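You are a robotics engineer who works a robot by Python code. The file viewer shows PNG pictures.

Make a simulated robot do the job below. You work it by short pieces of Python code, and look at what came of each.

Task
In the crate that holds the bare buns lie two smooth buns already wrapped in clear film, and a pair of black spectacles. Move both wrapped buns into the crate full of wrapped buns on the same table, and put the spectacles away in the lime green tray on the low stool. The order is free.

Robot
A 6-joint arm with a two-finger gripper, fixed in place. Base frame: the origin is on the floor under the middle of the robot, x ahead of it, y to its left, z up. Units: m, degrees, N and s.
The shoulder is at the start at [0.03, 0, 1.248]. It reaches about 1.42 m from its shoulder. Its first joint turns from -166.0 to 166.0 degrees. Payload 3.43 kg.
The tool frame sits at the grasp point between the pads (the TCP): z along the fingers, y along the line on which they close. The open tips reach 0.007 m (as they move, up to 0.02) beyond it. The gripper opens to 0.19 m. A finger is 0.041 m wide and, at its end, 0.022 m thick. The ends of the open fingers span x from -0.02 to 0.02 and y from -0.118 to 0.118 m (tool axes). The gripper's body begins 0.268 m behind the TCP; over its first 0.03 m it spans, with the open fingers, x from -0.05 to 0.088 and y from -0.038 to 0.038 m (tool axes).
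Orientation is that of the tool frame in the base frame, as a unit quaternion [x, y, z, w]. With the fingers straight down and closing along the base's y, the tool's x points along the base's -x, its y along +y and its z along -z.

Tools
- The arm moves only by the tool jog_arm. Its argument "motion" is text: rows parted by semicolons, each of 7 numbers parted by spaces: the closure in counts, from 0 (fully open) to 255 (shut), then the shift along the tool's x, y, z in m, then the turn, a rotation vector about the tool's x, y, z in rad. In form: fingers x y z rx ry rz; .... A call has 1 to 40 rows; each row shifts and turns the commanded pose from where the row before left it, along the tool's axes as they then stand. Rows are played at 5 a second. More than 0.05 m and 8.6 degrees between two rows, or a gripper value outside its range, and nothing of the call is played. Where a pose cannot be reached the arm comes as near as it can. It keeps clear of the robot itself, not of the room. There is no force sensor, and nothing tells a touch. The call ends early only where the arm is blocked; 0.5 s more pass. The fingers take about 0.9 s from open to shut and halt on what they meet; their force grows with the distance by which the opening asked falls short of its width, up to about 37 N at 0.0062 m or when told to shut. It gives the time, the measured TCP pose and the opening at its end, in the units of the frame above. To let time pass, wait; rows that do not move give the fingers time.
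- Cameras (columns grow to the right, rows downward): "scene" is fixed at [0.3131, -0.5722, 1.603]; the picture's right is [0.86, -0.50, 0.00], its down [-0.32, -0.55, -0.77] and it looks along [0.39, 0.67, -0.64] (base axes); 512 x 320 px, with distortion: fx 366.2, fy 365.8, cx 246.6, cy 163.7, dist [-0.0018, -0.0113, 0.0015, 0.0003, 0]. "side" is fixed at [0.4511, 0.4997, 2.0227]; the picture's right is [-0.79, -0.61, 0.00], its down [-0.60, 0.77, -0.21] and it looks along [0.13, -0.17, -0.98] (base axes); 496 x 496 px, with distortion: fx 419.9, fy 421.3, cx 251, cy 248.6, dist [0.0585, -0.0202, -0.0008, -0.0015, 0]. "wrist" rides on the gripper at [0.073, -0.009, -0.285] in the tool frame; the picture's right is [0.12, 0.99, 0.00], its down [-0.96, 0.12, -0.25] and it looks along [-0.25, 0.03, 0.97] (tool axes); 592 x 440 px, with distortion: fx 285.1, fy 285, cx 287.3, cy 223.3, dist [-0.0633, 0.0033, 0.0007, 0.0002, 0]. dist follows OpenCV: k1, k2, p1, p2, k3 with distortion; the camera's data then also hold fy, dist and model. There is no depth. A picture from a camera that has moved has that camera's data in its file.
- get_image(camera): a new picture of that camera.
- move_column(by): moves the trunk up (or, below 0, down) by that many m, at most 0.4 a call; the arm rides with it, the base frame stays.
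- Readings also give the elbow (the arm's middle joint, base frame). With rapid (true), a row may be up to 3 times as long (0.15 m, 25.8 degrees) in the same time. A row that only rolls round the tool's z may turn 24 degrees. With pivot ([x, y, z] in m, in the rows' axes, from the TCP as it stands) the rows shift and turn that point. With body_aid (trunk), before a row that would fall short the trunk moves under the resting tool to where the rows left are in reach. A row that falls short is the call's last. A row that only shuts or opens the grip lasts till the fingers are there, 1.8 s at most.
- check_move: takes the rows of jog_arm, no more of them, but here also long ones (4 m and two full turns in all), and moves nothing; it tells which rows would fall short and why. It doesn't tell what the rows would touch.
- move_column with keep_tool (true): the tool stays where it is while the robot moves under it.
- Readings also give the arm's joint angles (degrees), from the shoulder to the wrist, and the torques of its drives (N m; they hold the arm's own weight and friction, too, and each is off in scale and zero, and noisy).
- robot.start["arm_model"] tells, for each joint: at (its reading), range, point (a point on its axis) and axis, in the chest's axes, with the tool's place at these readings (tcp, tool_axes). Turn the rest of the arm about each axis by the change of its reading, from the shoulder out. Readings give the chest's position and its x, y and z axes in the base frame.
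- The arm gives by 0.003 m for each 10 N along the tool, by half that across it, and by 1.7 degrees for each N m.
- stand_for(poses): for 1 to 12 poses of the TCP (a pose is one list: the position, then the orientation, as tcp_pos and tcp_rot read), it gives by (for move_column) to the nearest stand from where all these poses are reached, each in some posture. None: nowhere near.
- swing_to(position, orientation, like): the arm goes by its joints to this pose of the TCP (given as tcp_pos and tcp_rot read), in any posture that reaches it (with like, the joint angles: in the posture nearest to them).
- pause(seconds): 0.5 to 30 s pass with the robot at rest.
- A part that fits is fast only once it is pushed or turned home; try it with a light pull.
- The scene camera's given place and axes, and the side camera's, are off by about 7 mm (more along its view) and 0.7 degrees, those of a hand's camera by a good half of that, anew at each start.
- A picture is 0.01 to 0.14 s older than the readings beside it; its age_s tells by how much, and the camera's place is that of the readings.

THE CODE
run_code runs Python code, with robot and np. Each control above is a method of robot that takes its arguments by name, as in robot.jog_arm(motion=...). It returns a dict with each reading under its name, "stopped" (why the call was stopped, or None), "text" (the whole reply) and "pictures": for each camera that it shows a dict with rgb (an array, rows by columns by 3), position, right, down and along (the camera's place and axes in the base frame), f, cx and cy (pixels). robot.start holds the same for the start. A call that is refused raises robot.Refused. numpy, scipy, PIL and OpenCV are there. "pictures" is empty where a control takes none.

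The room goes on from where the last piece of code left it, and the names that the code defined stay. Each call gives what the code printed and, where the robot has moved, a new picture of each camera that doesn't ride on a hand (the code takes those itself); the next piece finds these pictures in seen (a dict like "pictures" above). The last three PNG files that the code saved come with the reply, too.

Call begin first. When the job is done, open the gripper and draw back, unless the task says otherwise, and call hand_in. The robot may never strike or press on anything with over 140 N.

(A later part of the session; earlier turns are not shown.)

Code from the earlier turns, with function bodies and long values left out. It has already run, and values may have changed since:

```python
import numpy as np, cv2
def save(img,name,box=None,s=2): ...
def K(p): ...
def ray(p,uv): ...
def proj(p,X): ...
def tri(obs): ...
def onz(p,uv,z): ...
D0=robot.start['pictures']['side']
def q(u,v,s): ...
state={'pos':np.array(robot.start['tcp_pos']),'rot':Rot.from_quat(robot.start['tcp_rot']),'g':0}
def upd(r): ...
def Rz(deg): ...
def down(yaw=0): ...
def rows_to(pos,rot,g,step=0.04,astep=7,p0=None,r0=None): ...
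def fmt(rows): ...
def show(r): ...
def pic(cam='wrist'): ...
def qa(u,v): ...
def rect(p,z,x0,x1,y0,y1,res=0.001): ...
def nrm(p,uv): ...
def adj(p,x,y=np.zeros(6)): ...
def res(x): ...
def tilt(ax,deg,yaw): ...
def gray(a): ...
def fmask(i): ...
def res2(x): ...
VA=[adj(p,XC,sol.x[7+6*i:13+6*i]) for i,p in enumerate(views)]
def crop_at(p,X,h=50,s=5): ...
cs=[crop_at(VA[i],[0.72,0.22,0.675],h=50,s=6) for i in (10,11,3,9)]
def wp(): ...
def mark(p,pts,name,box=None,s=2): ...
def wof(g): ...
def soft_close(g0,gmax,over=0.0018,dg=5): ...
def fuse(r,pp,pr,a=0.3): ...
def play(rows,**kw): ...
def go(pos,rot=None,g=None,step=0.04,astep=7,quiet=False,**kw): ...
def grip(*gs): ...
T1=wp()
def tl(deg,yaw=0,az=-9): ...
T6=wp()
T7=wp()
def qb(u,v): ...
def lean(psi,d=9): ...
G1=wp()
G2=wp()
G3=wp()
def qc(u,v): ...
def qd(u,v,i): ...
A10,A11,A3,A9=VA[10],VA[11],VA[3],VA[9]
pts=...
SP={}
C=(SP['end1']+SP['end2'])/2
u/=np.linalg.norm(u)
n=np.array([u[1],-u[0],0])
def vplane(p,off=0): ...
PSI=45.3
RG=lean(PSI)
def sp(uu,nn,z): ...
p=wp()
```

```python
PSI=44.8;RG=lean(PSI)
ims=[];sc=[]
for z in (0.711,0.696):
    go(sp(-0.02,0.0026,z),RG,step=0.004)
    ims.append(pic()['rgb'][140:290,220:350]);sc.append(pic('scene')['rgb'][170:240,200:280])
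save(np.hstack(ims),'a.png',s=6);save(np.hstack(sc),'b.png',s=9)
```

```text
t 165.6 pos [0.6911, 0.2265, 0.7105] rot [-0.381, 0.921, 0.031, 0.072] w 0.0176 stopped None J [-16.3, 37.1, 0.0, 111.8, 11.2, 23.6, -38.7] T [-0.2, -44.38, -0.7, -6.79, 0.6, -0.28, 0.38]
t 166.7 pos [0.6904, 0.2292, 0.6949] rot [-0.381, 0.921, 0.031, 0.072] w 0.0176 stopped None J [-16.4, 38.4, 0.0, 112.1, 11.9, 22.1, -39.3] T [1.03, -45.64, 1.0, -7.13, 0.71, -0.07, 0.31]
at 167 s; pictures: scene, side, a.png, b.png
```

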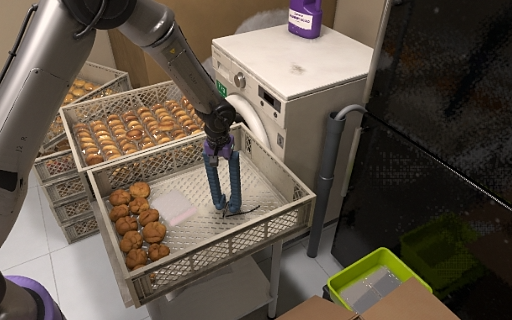

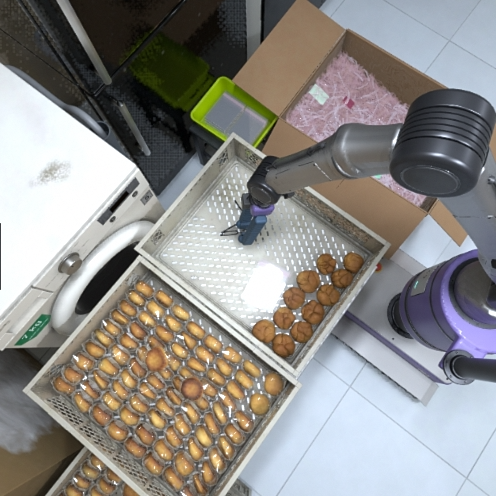

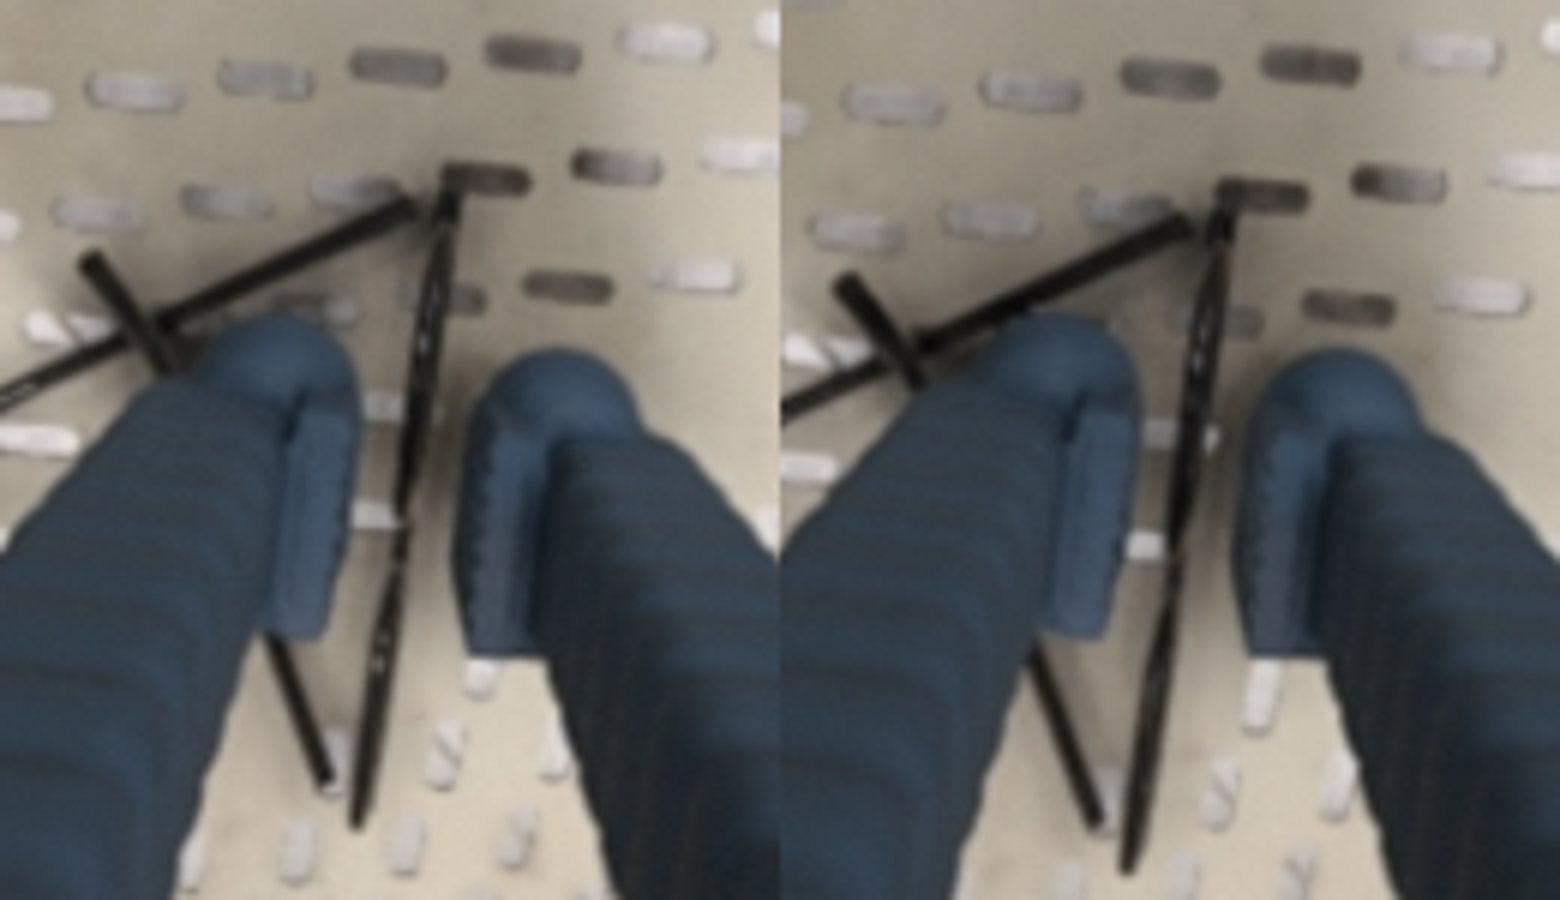

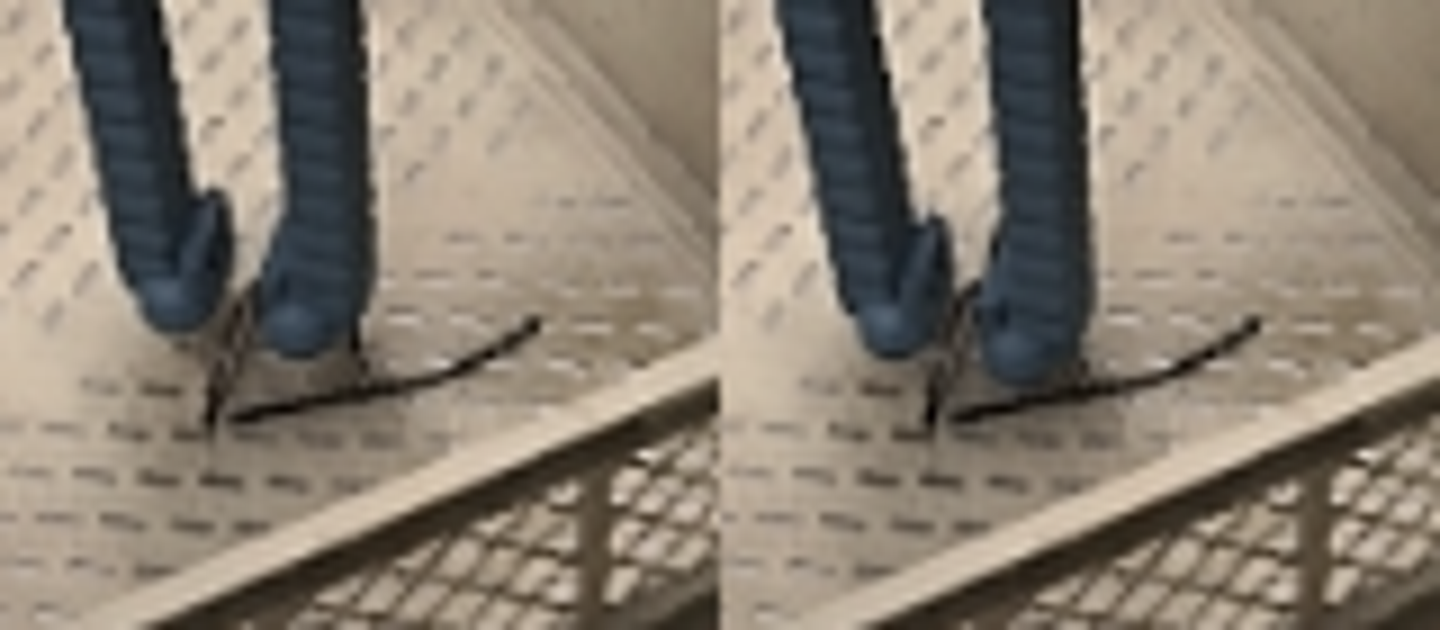

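```python
go(sp(-0.02,0.0024,0.6945),RG,step=0.004)
grip(238,244,255,255)
ims=[pic()['rgb'][130:310,190:350]];sc=[pic('scene')['rgb'][170:240,200:280]]
ZG=state['pos'][2];print(state['pos'])
go(sp(-0.02,0.0024,0.718),RG,step=0.005)
ims.append(pic()['rgb'][130:310,190:350]);sc.append(pic('scene')['rgb'][170:240,200:280])
save(np.hstack(ims),'a.png',s=5);save(np.hstack(sc),'b.png',s=9)
```

```text
t 167.3 pos [0.6892, 0.2271, 0.6952] rot [-0.379, 0.922, 0.029, 0.072] w 0.0176 stopped None J [-16.5, 38.3, 0.0, 112.4, 11.4, 21.6, -38.6] T [1.01, -44.3, 0.63, -7.1, 0.65, -0.08, 0.25]
t 168.7 pos [0.6896, 0.2269, 0.6951] rot [-0.379, 0.922, 0.03, 0.071] w 0.0058 stopped None J [-16.4, 38.4, 0.0, 112.2, 11.4, 21.9, -38.6] T [0.76, -44.54, 1.15, -7.72, 0.67, -0.41, 0.49]
[0.6897 0.2268 0.6948]
t 170.1 pos [0.69, 0.2259, 0.7189] rot [-0.379, 0.922, 0.03, 0.071] w 0.0058 stopped None J [-16.4, 36.5, 0.0, 111.7, 10.4, 24.3, -37.4] T [-0.12, -42.37, 0.95, -8.25, 0.75, -0.2, 0.54]
at 170 s; pictures: scene, side, a.png, b.png
```

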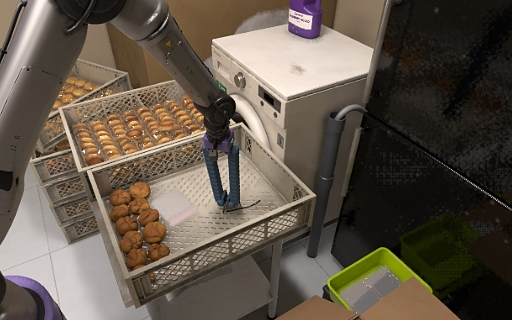

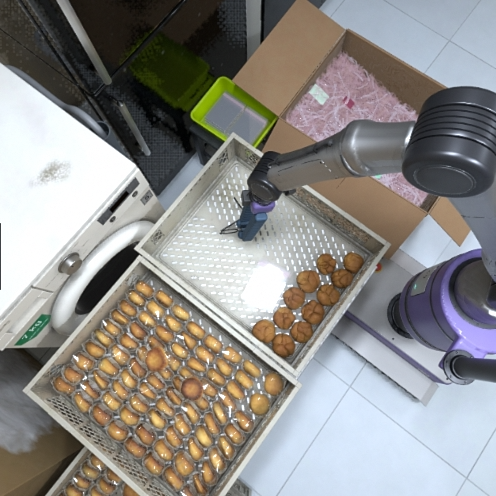

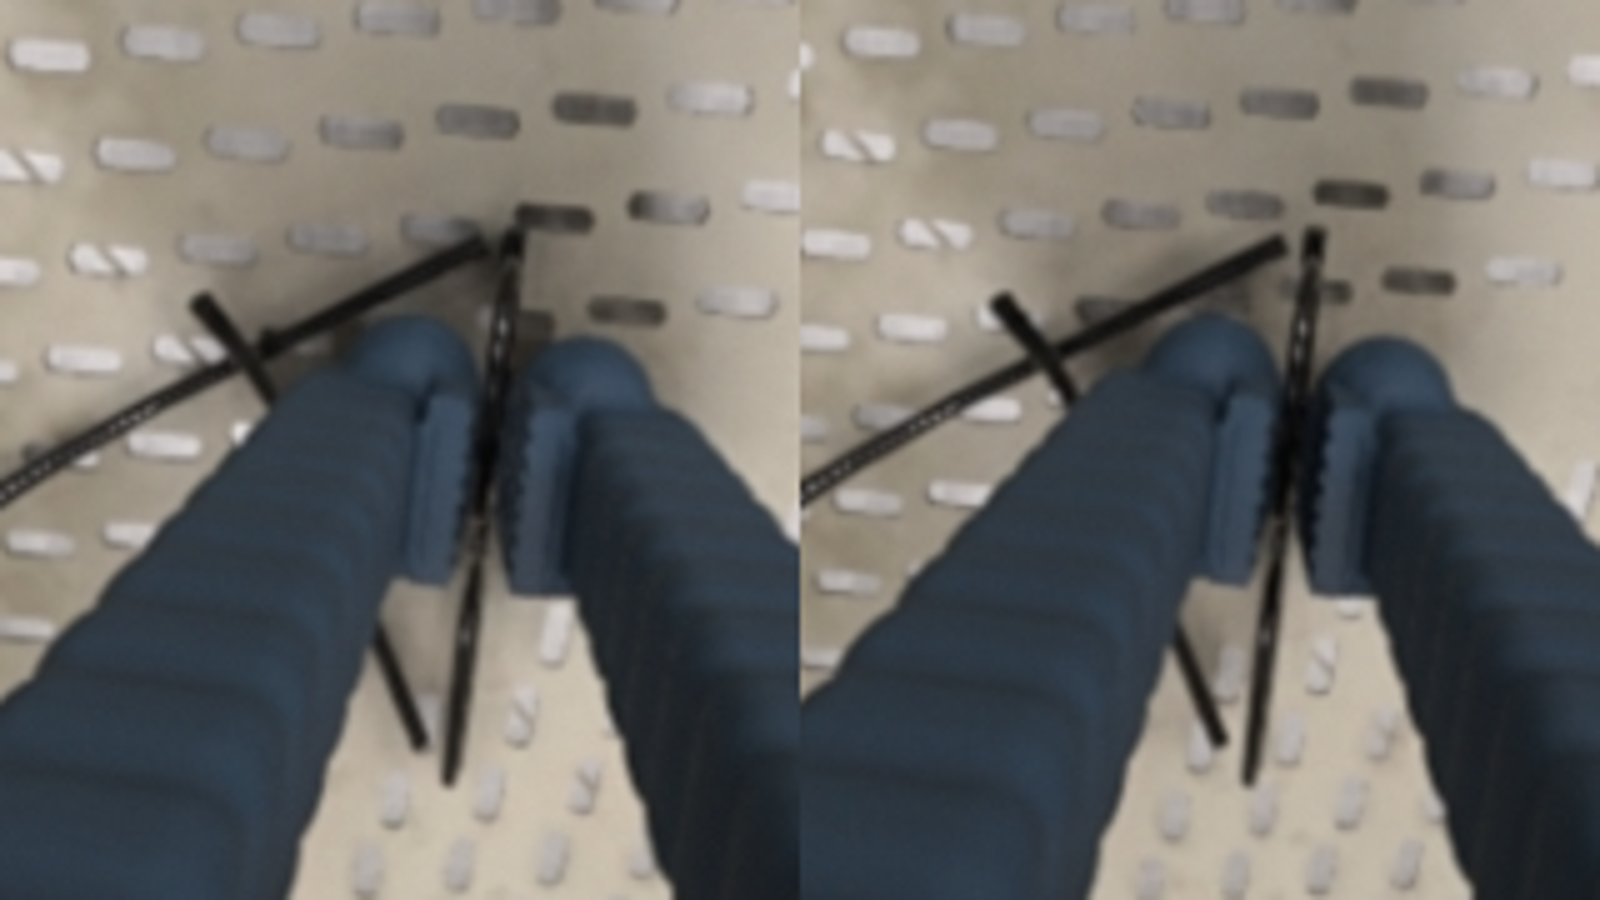

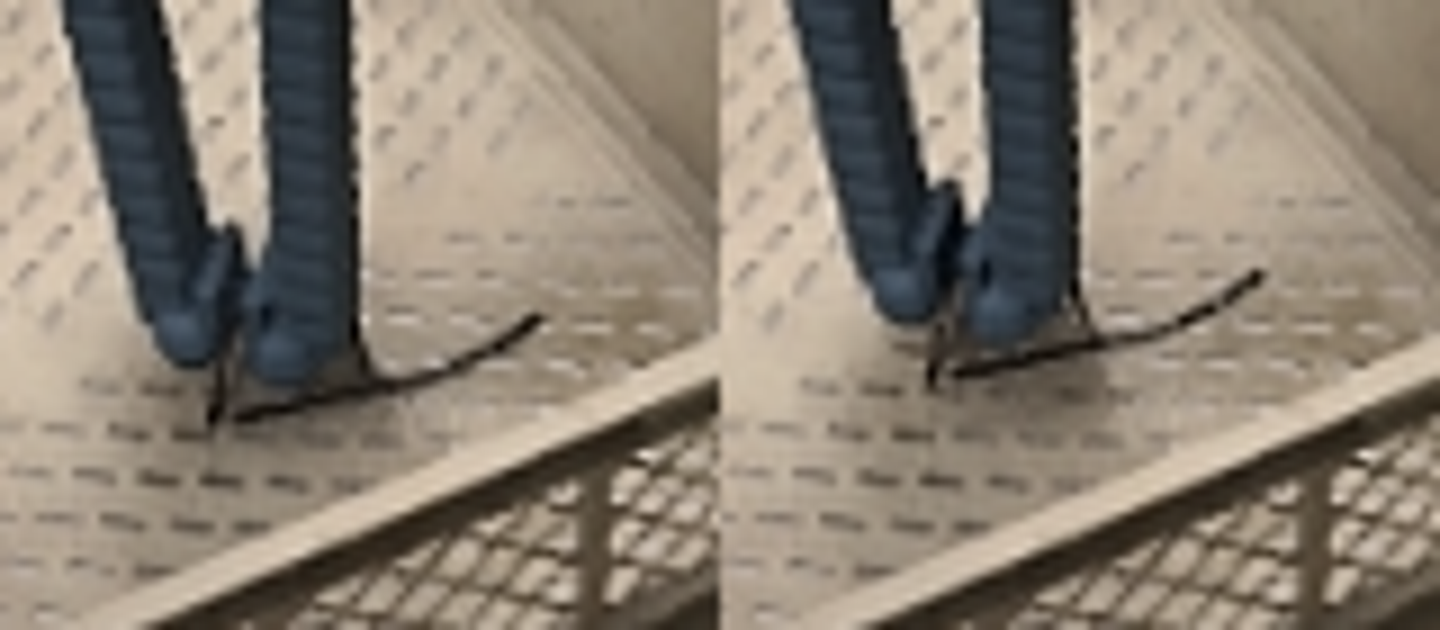

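```python
go([0.70,0.22,0.88],RG,step=0.02)
go([0.88,-0.115,0.88],lean(0),step=0.025,astep=4)
ims=[pic()['rgb'][130:310,150:350]]
go([1.00,-0.118,0.72],lean(0),step=0.02)
go([1.025,-0.118,0.60],lean(0),step=0.02)
p=wp();HR=RG.inv();TG=sp(-0.02,0.0024,ZG)
def held(k): return state['pos']+state['rot'].apply(HR.apply(SP[k]-TG))
print({k:held(k) for k in ('end1','end2','t1 tip','t2 tip')})
tip=held('t1 tip')
mark(p,[held(k) for k in SP]+[[tip[0],tip[1],0.545],[tip[0],-0.247,0.545]],'a.png',box=(100,70,430,330),s=3.5)
```

```text
t 172.3 pos [0.701, 0.2192, 0.8806] rot [-0.379, 0.922, 0.03, 0.071] w 0.0058 stopped None J [-15.6, 25.9, 0.0, 104.0, 6.4, 42.4, -33.6] T [-0.22, -38.87, 0.64, -11.35, 0.66, -0.17, 0.44]
t 175.9 pos [0.8788, -0.1165, 0.8816] rot [-0.001, 0.997, -0.002, 0.079] w 0.0058 stopped None J [8.4, 38.7, 0.0, 79.7, 1.5, 52.5, -9.4] T [0.21, -49.1, 0.49, -13.1, 0.82, 0.02, 0.38]
t 178.6 pos [0.999, -0.1186, 0.7205] rot [-0.001, 0.997, 0.0, 0.083] w 0.0058 stopped None J [7.5, 58.4, 0.0, 60.4, 1.6, 51.7, -8.5] T [0.75, -59.1, 0.81, -12.66, 0.74, -0.26, 0.41]
t 180.5 pos [1.0255, -0.1171, 0.6] rot [-0.001, 0.997, 0.0, 0.082] w 0.0058 stopped None J [7.2, 68.7, 0.0, 53.9, 1.6, 48.0, -8.4] T [-0.57, -60.68, 1.42, -11.25, 0.69, -0.11, 0.31]
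{'end1': array([ 0.9801, -0.1158,  0.5812]), 'end2': array([ 1.1102, -0.1145,  0.5845]), 't1 tip': array([ 1.0494, -0.225 ,  0.5936]), 't2 tip': array([ 0.9956, -0.1769,  0.5989])}
at 180 s; pictures: scene, side, a.png
```

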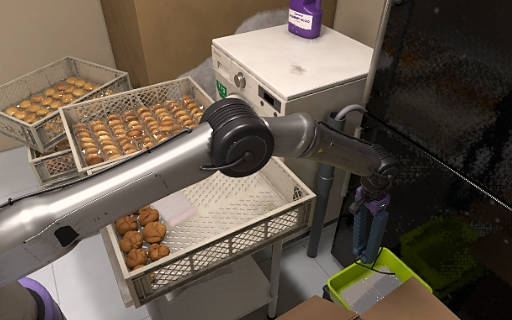

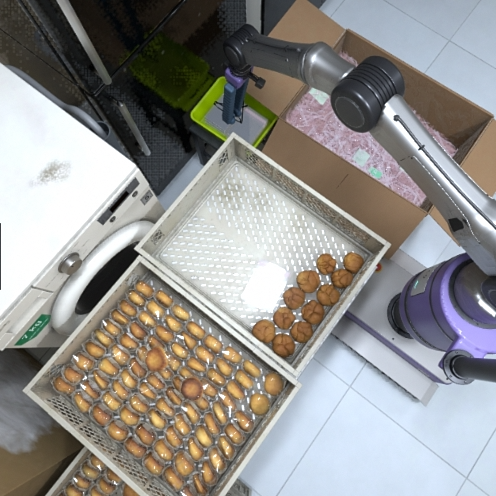

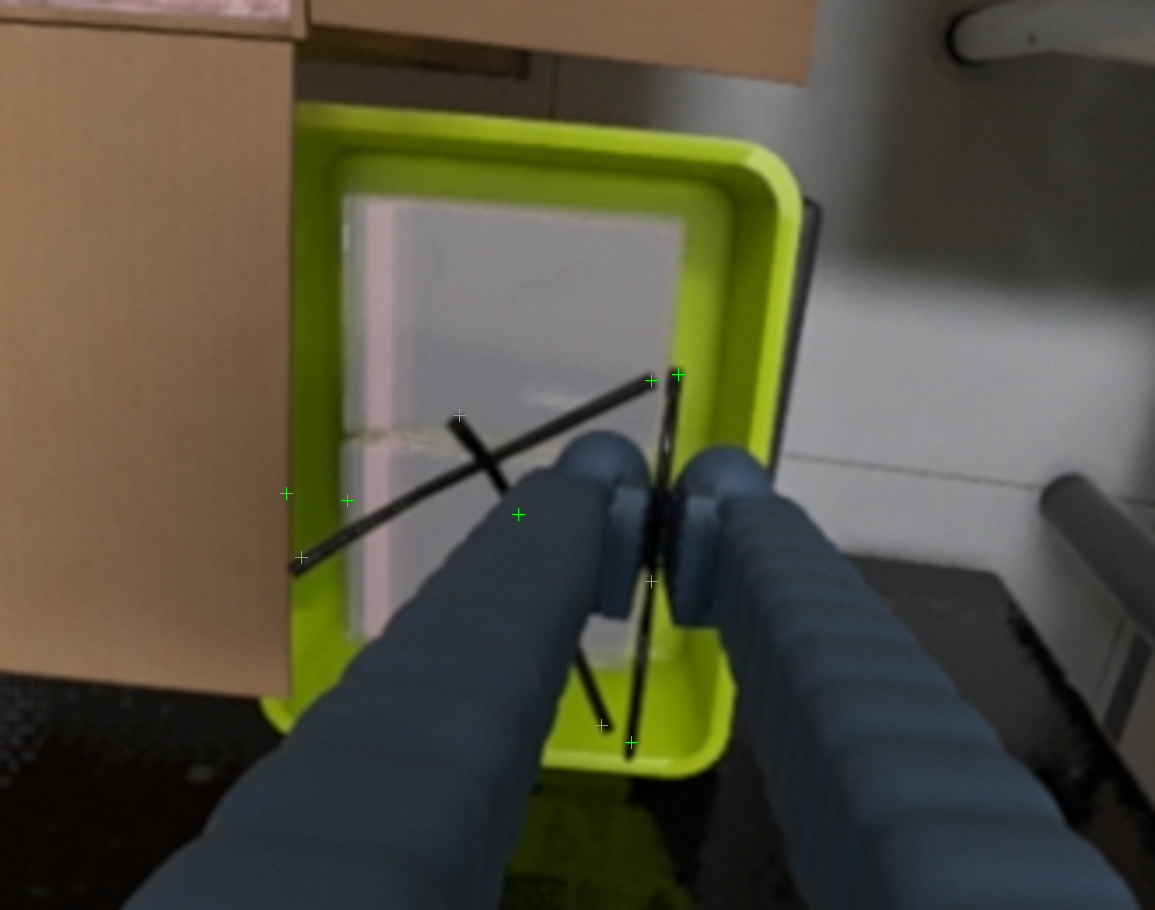

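```python
go([1.025,-0.118,0.505],lean(0),step=0.012)
go([1.025,-0.144,0.485],lean(0),step=0.008)
ims=[];sc=[]
for z in (0.456,0.447):
    go([1.025,-0.144,z],lean(0),step=0.005)
    ims.append(pic()['rgb'][100:320,150:380]);sc.append(pic('scene')['rgb'][240:320,320:430])
save(np.hstack(ims),'a.png',s=3.4);save(np.hstack(sc),'b.png',s=7)
```

```text
t 182.6 pos [1.0233, -0.1184, 0.5073] rot [0.003, 0.997, 0.0, 0.08] w 0.0058 stopped None J [7.3, 75.5, 0.0, 51.3, 1.6, 44.0, -8.0] T [0.84, -62.07, 0.95, -11.07, 0.7, -0.46, 0.34]
t 183.9 pos [1.0247, -0.1437, 0.4839] rot [-0.002, 0.997, 0.002, 0.078] w 0.0058 stopped None J [8.9, 78.0, 0.0, 48.3, 2.2, 44.8, -10.5] T [-0.1, -63.82, 1.0, -11.65, 0.71, -0.24, 0.4]
t 185.5 pos [1.0254, -0.1442, 0.4582] rot [-0.002, 0.997, 0.001, 0.078] w 0.0058 stopped None J [8.8, 80.3, 0.0, 46.6, 2.2, 44.1, -10.4] T [0.8, -64.67, 0.75, -10.84, 0.56, -0.38, 0.22]
t 186.3 pos [1.0264, -0.143, 0.4471] rot [-0.002, 0.997, 0.001, 0.078] w 0.0058 stopped None J [8.8, 81.3, 0.0, 45.7, 2.2, 44.1, -10.5] T [0.17, -65.04, 1.62, -10.5, 0.96, -0.24, 0.14]
at 186 s; pictures: scene, side, a.png, b.png
```

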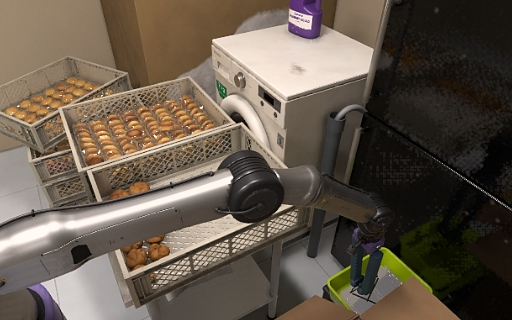

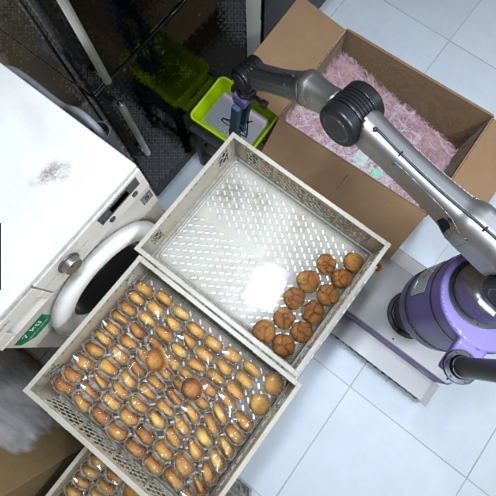

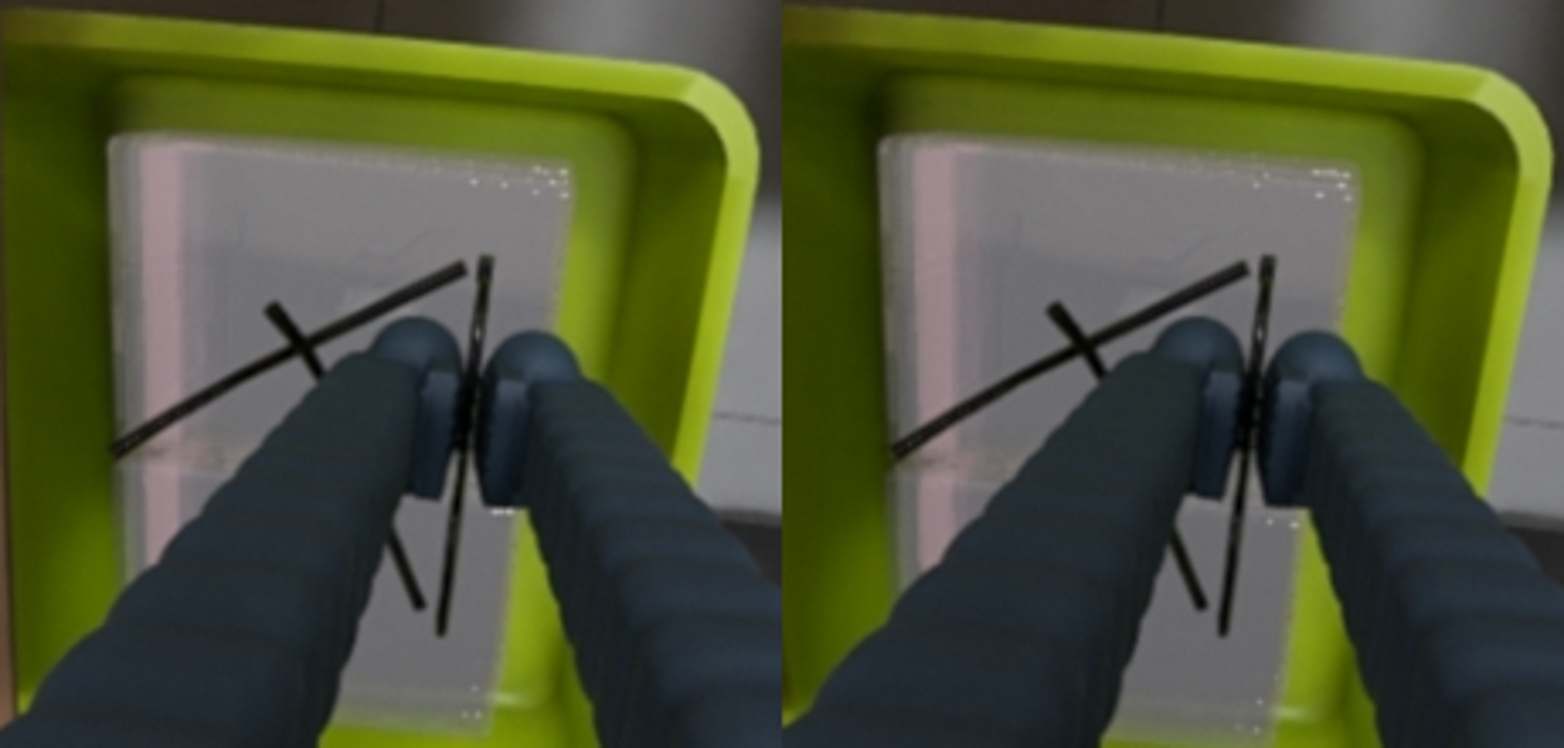

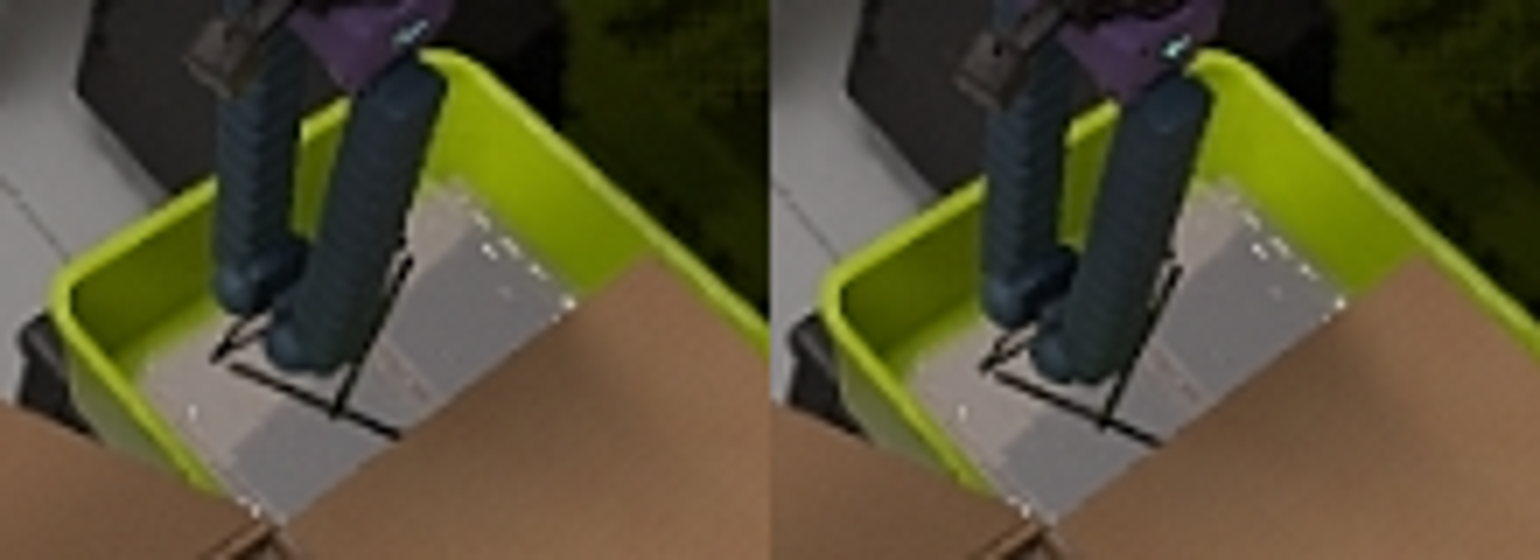

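```python
def tq(nn=5):
    T=[]
    for i in range(nn): T.append(robot.pause(seconds=0.5)['joint torques'])
    return np.mean(T,0)
p=wp()
def qe(u,v): 
    a=q(u,v,3.4);return (a[0]+150,a[1]+100)
print(tri([(T6,qb(543,212)),(T7,qb(543,217)),(p,qe(1183-782,252))]))
print(tri([(T6,qb(223,85)),(T7,qb(236,90)),(p,qe(880-782,140))]))
print(tri([(T6,qb(648,666)),(T7,qb(650,687)),(p,qe(1272-782,752))]))
print(tq());ims=[p['rgb'][140:300,170:330]]
for z in (0.4445,0.4425):
    go([1.025,-0.144,z],lean(0),step=0.002);print(state['pos'],tq())
    ims.append(pic()['rgb'][140:300,170:330])
save(np.hstack(ims),'a.png',s=3.3)
```

```text
(array([ 0.9819, -0.1724,  0.4231]), [[0.3, 1.1], [1.8, -0.2], [-2.3, -0.9]])
(array([ 0.9609, -0.2665,  0.4164]), [[-0.5, 0.8], [0.1, -1.0], [0.4, 0.2]])
(array([ 1.1884, -0.1146,  0.4096]), [[0.1, 0.6], [0.4, -0.5], [-0.5, -0.2]])
[  0.088 -64.182   0.868 -11.448   0.778  -0.222   0.35 ]
t 189.5 pos [1.0247, -0.144, 0.4455] rot [0.003, 0.997, 0.001, 0.078] w 0.0058 stopped None J [8.8, 81.4, 0.0, 45.7, 2.1, 43.9, -9.9] T [-0.18, -64.93, 1.92, -11.62, 0.8, -0.4, 0.39]
[ 1.0249 -0.144   0.4448] [ -0.306 -63.992   1.492 -11.51    0.674  -0.23    0.266]
t 192.6 pos [1.0262, -0.1432, 0.4438] rot [0.003, 0.997, 0.001, 0.078] w 0.0058 stopped None J [8.8, 81.7, 0.0, 45.2, 2.0, 44.2, -9.8] T [0.77, -62.85, 1.06, -11.48, 0.78, -0.21, 0.28]
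[ 1.0254 -0.1438  0.4429] [  0.004 -61.752   2.03  -10.038   0.696   0.014   0.356]
at 195 s; pictures: scene, side, a.png
```

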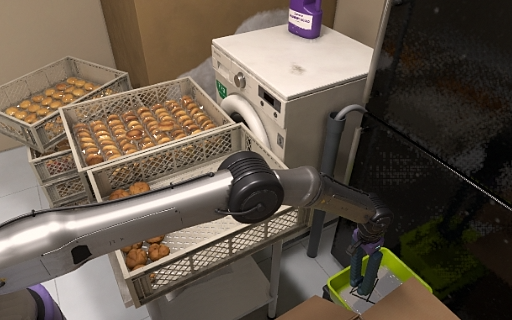

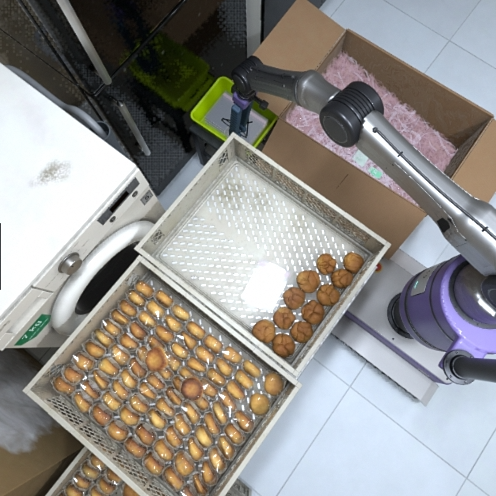

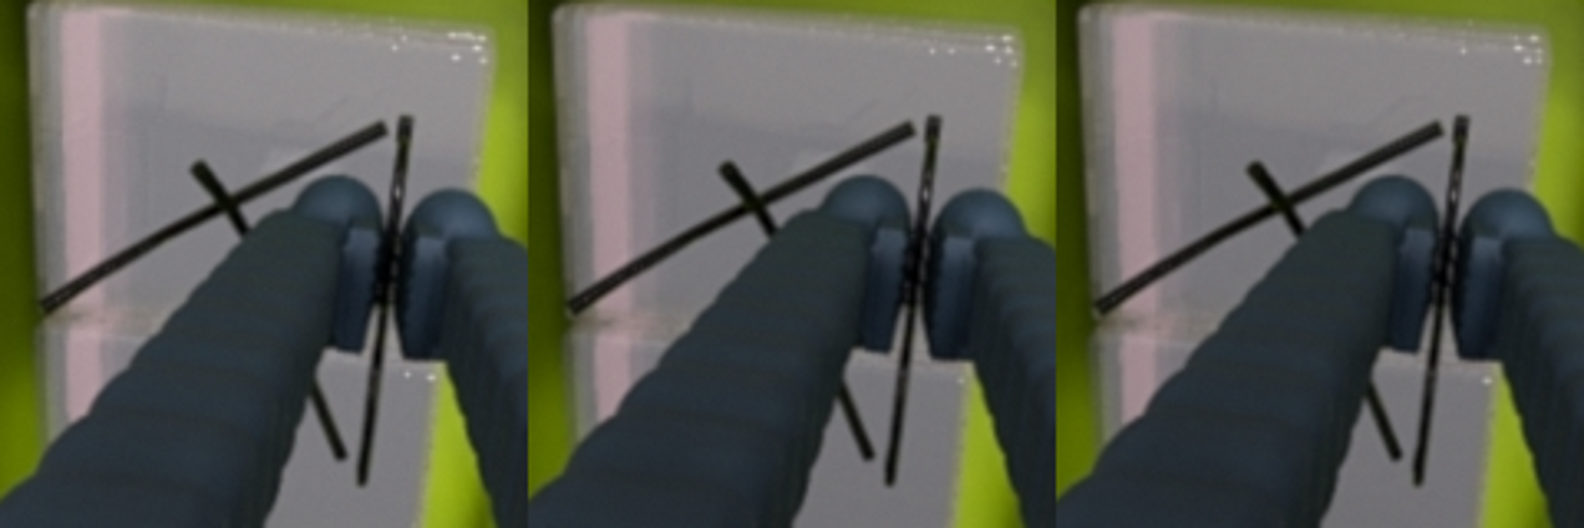

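```python
grip(240,233,233)
ims=[pic()['rgb'][120:320,150:350]]
go([1.025,-0.144,0.49],lean(0),step=0.006)
ims.append(pic()['rgb'][120:320,150:350])
save(np.hstack(ims),'a.png',s=3.8)
save(pic('scene')['rgb'][240:320,320:430],'b.png',s=8)
```

```text
t 196.1 pos [1.0261, -0.1451, 0.4424] rot [0.003, 0.997, 0.001, 0.077] w 0.0159 stopped None J [8.8, 81.9, 0.0, 44.9, 2.0, 44.4, -9.8] T [-0.34, -63.86, 2.18, -11.17, 0.64, -0.24, 0.47]
t 198.2 pos [1.0233, -0.1435, 0.489] rot [-0.001, 0.997, 0.002, 0.079] w 0.0159 stopped None J [8.9, 77.4, 0.0, 49.1, 2.1, 44.6, -10.4] T [-0.37, -62.71, 0.49, -10.83, 0.68, -0.43, 0.54]
at 198 s; pictures: scene, side, a.png, b.png
```

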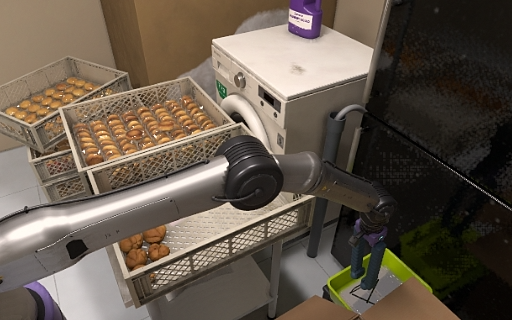

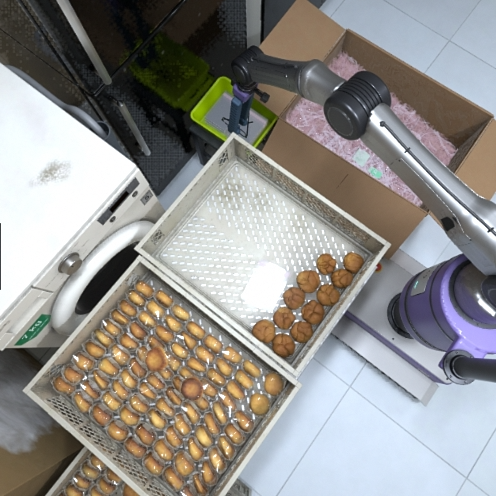

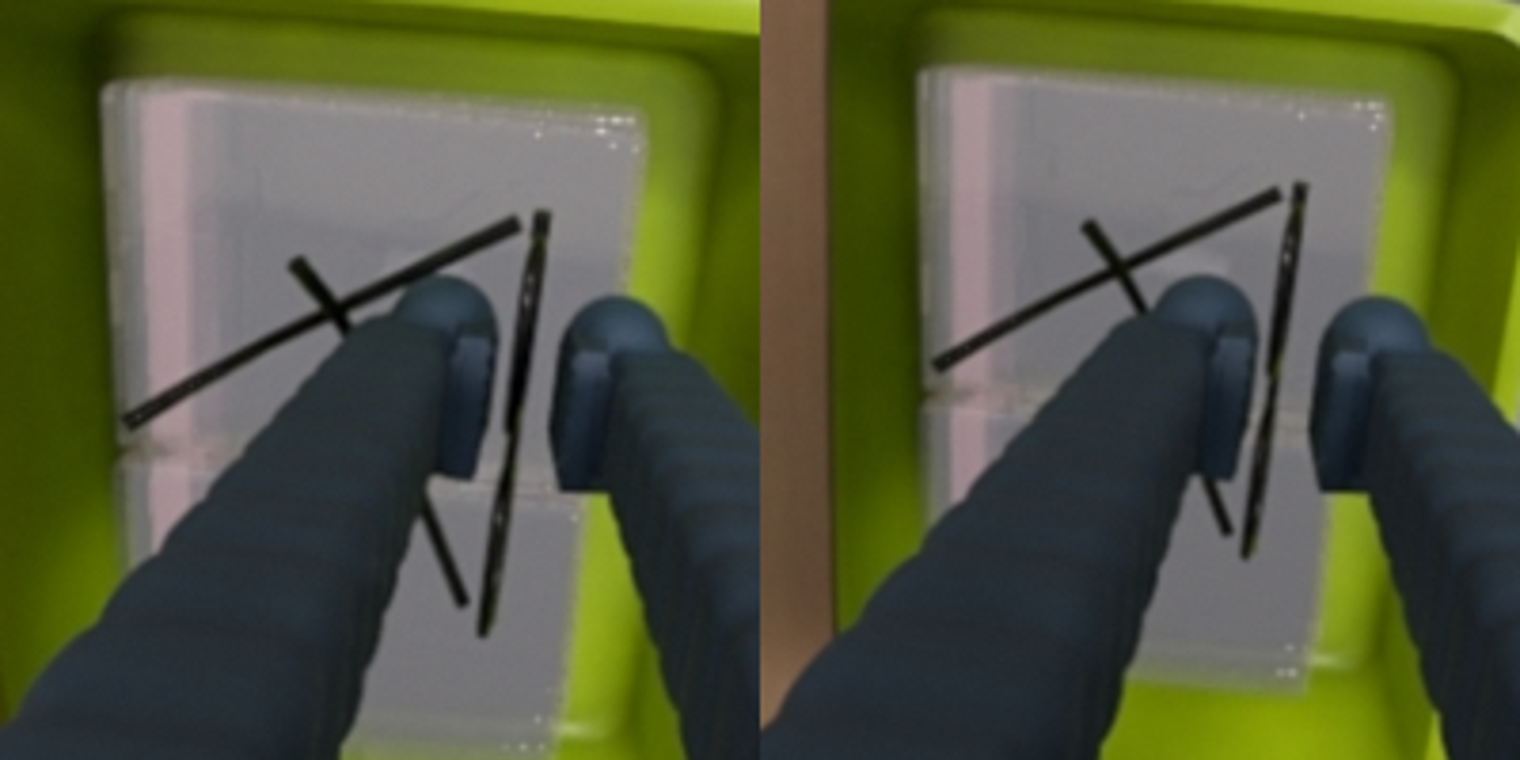

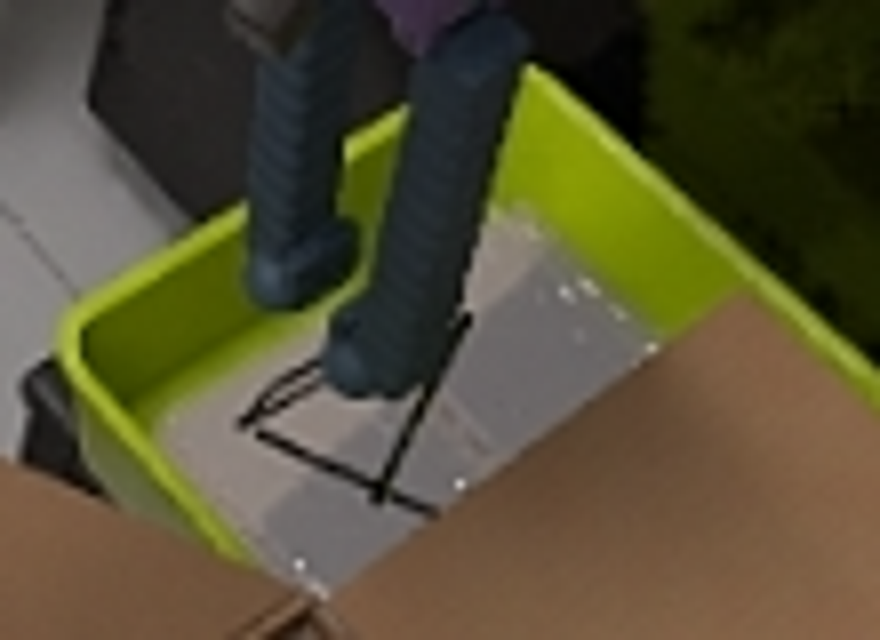

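```python
go([1.02,-0.15,0.64],lean(0),step=0.025)
grip(0)
save(pic()['rgb'],'a.png',box=(150,70,430,330),s=3.5)
go([0.86,-0.15,0.92],lean(0))
go([0.66,-0.10,1.08],down(0))
r=robot.move_column(by=0.2,keep_tool=True);upd(r);show(r)
r=robot.pause(seconds=3)
D=pic('side');S=pic('scene')
save(np.hstack([D0['rgb'],D['rgb']]),'b.png',s=1.7)
save(S['rgb'],'c.png',s=3)
```

```text
t 200.1 pos [1.0188, -0.1517, 0.6396] rot [-0.001, 0.997, 0.002, 0.079] w 0.0159 stopped None J [9.3, 66.3, 0.0, 53.8, 2.0, 51.0, -10.6] T [0.15, -61.72, 1.6, -12.2, 0.55, -0.36, 0.32]
t 201.4 pos [1.0202, -0.1507, 0.6398] rot [-0.002, 0.997, -0.003, 0.081] w 0.1903 stopped None J [9.1, 66.1, 0.0, 54.4, 1.6, 50.3, -10.3] T [-0.52, -60.77, 2.16, -13.63, 0.78, -0.13, 0.29]
t 203.7 pos [0.859, -0.1476, 0.9177] rot [-0.002, 0.997, -0.004, 0.08] w 0.1903 stopped None J [10.8, 35.6, 0.0, 80.4, 1.7, 54.9, -11.8] T [0.24, -48.02, 0.69, -12.02, 0.54, -0.55, 0.39]
t 205.5 pos [0.6626, -0.0964, 1.0767] rot [-0.001, 1.0, -0.001, 0.004] w 0.1903 stopped None J [8.7, 16.9, 0.0, 89.5, 0.0, 73.0, -8.8] T [1.63, -36.08, 0.84, -12.65, 0.72, -0.09, 0.34]
t 208.9 pos [0.6629, -0.0959, 1.0762] rot [-0.001, 1.0, 0.0, 0.001] w 0.1903 stopped None J [8.7, 24.8, 0.0, 105.2, 0.1, 49.8, -8.9] T [0.52, -37.99, 0.72, -11.58, 0.48, 0.15, 0.5]
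at 212 s; pictures: scene, side, a.png, b.png, c.png
```

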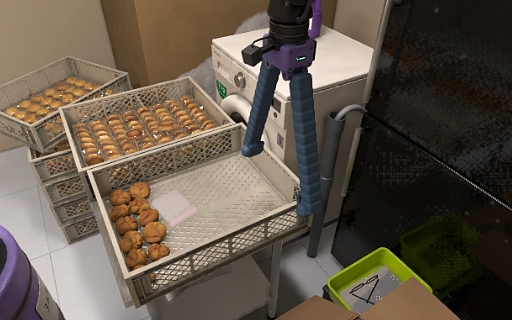

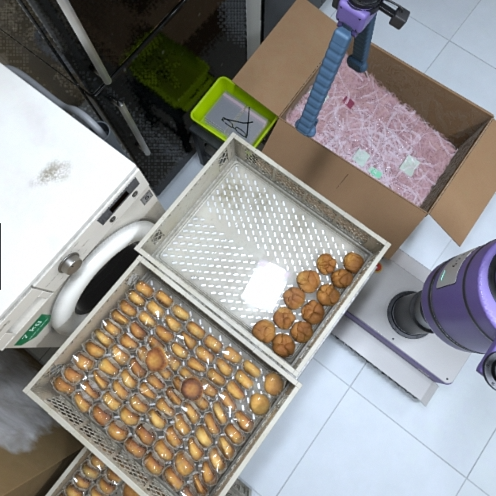

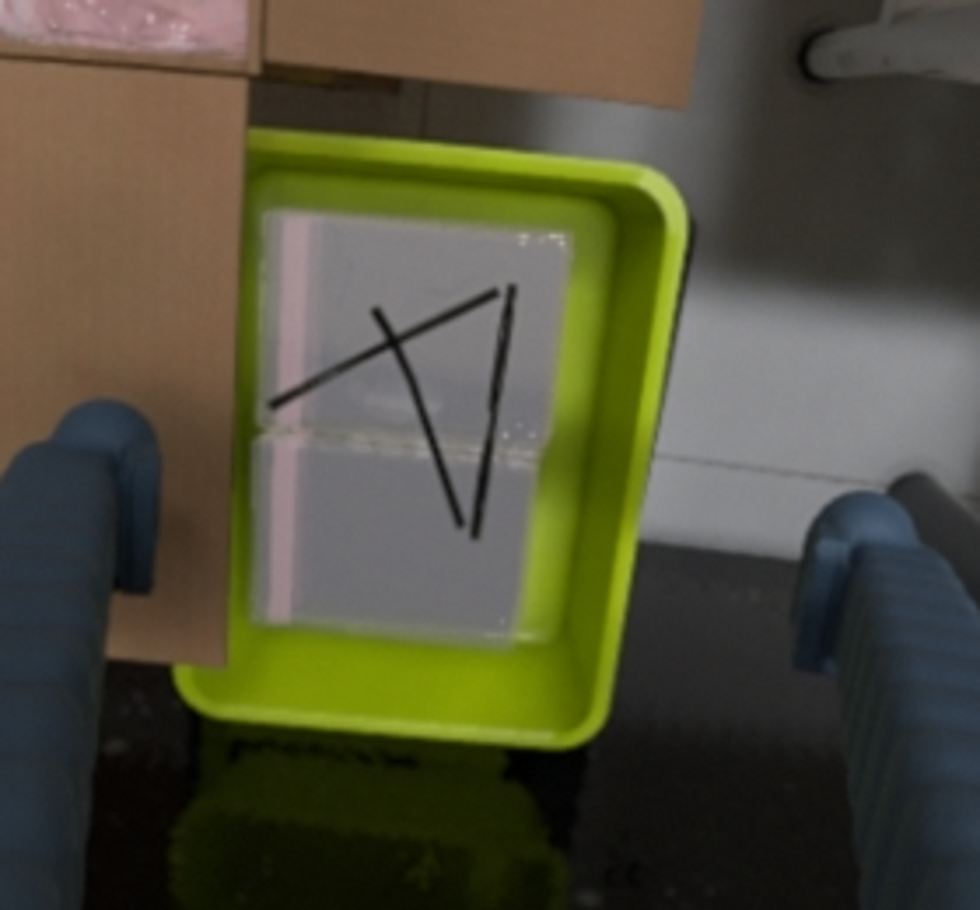

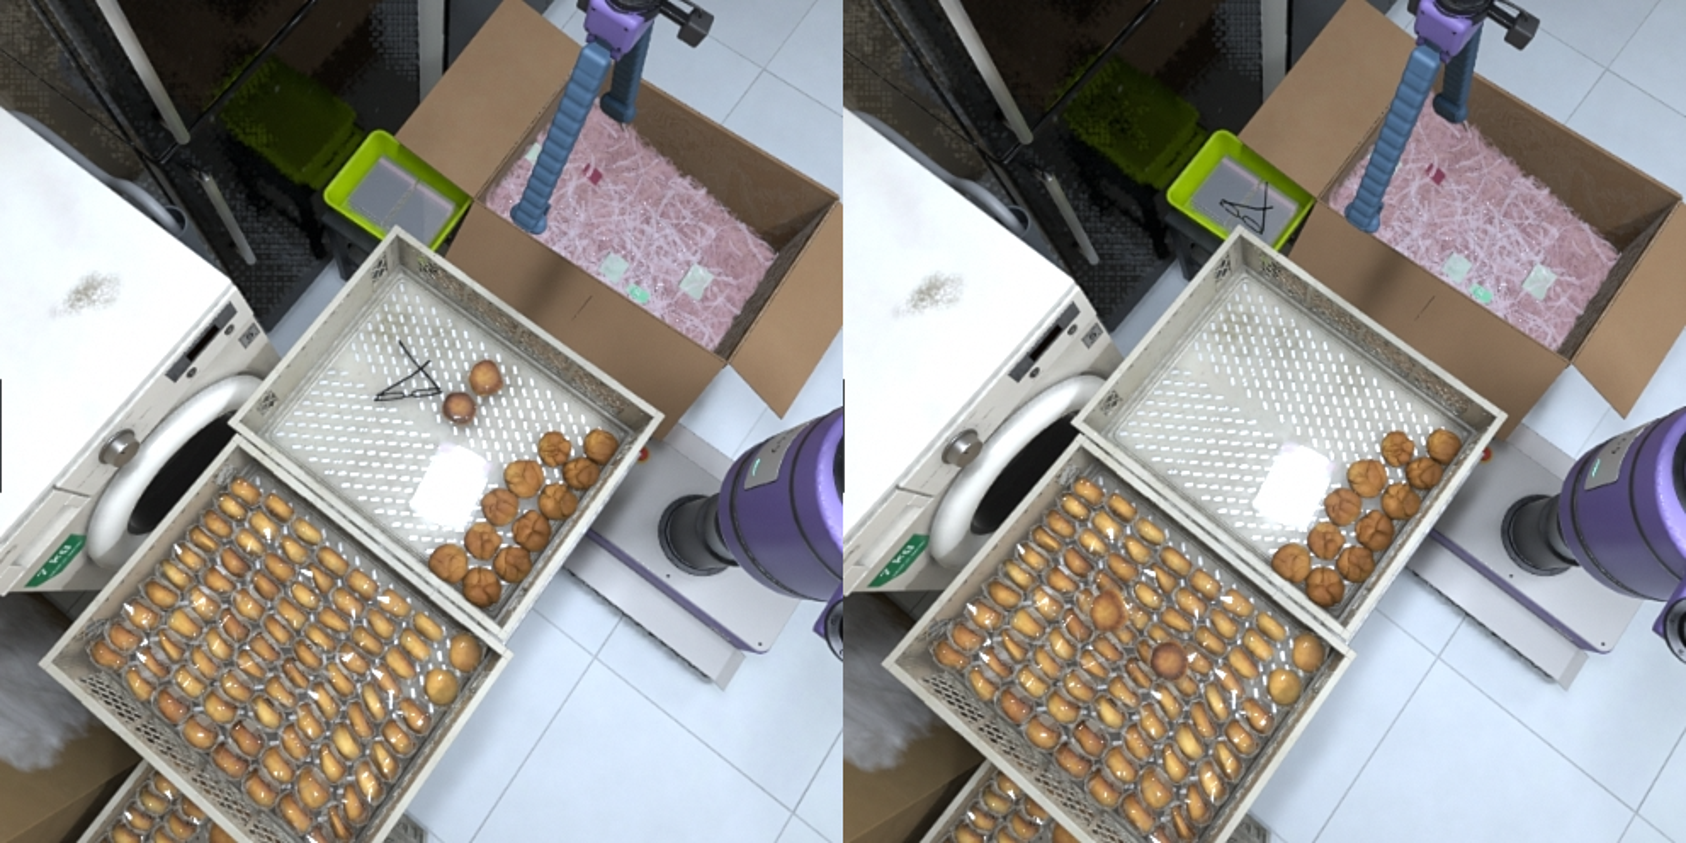

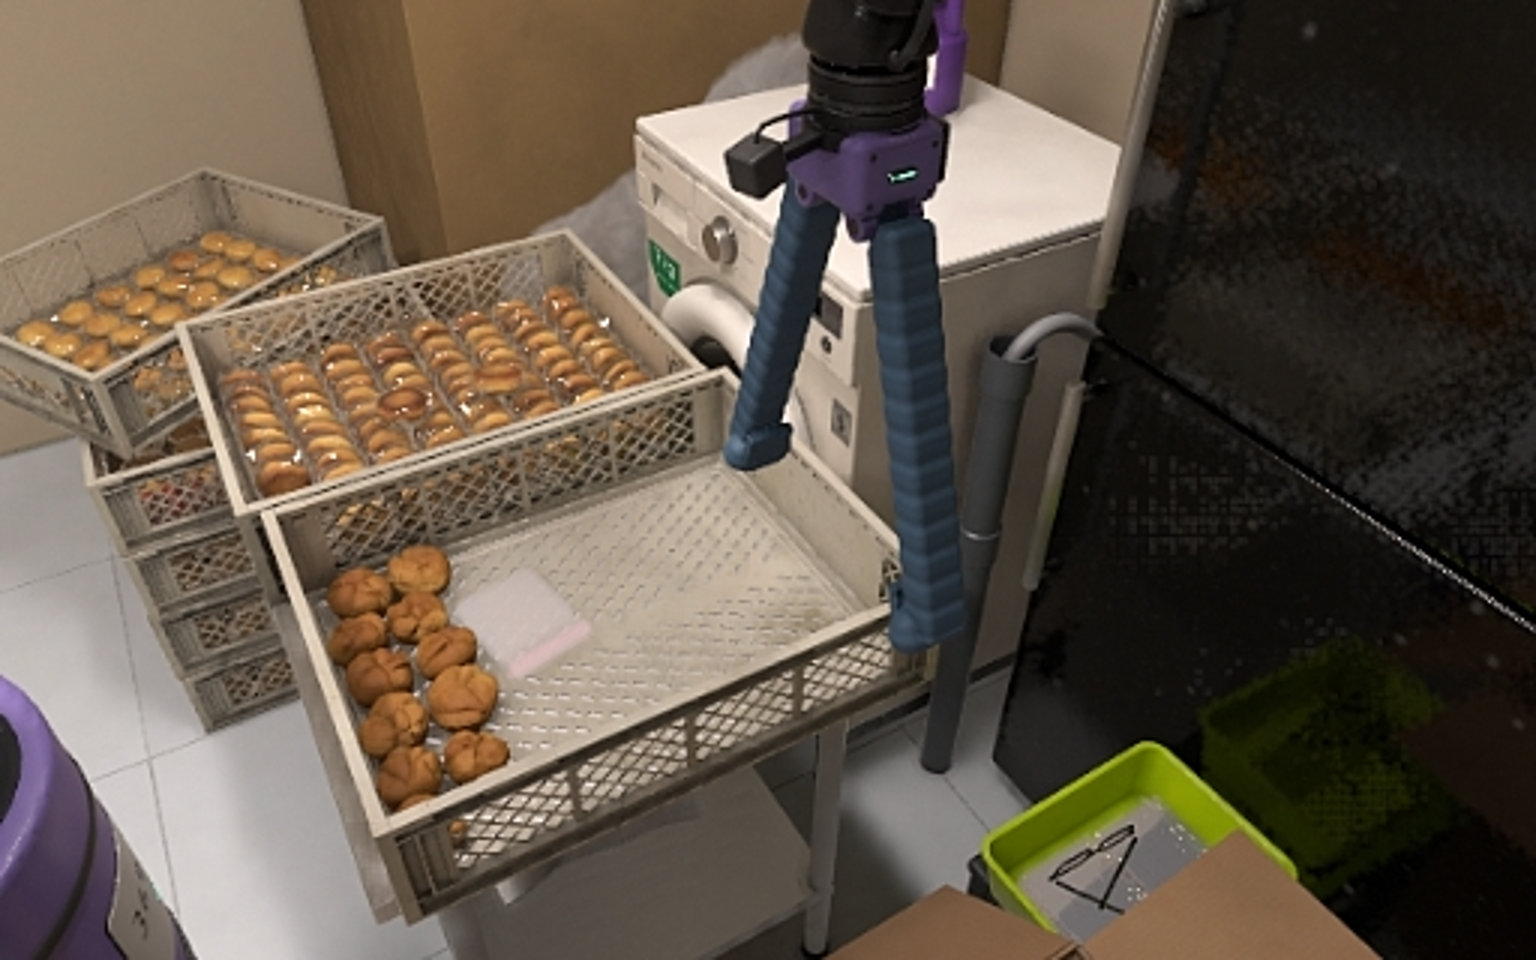

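Request:
hand_in()

```text
Handed in.
```

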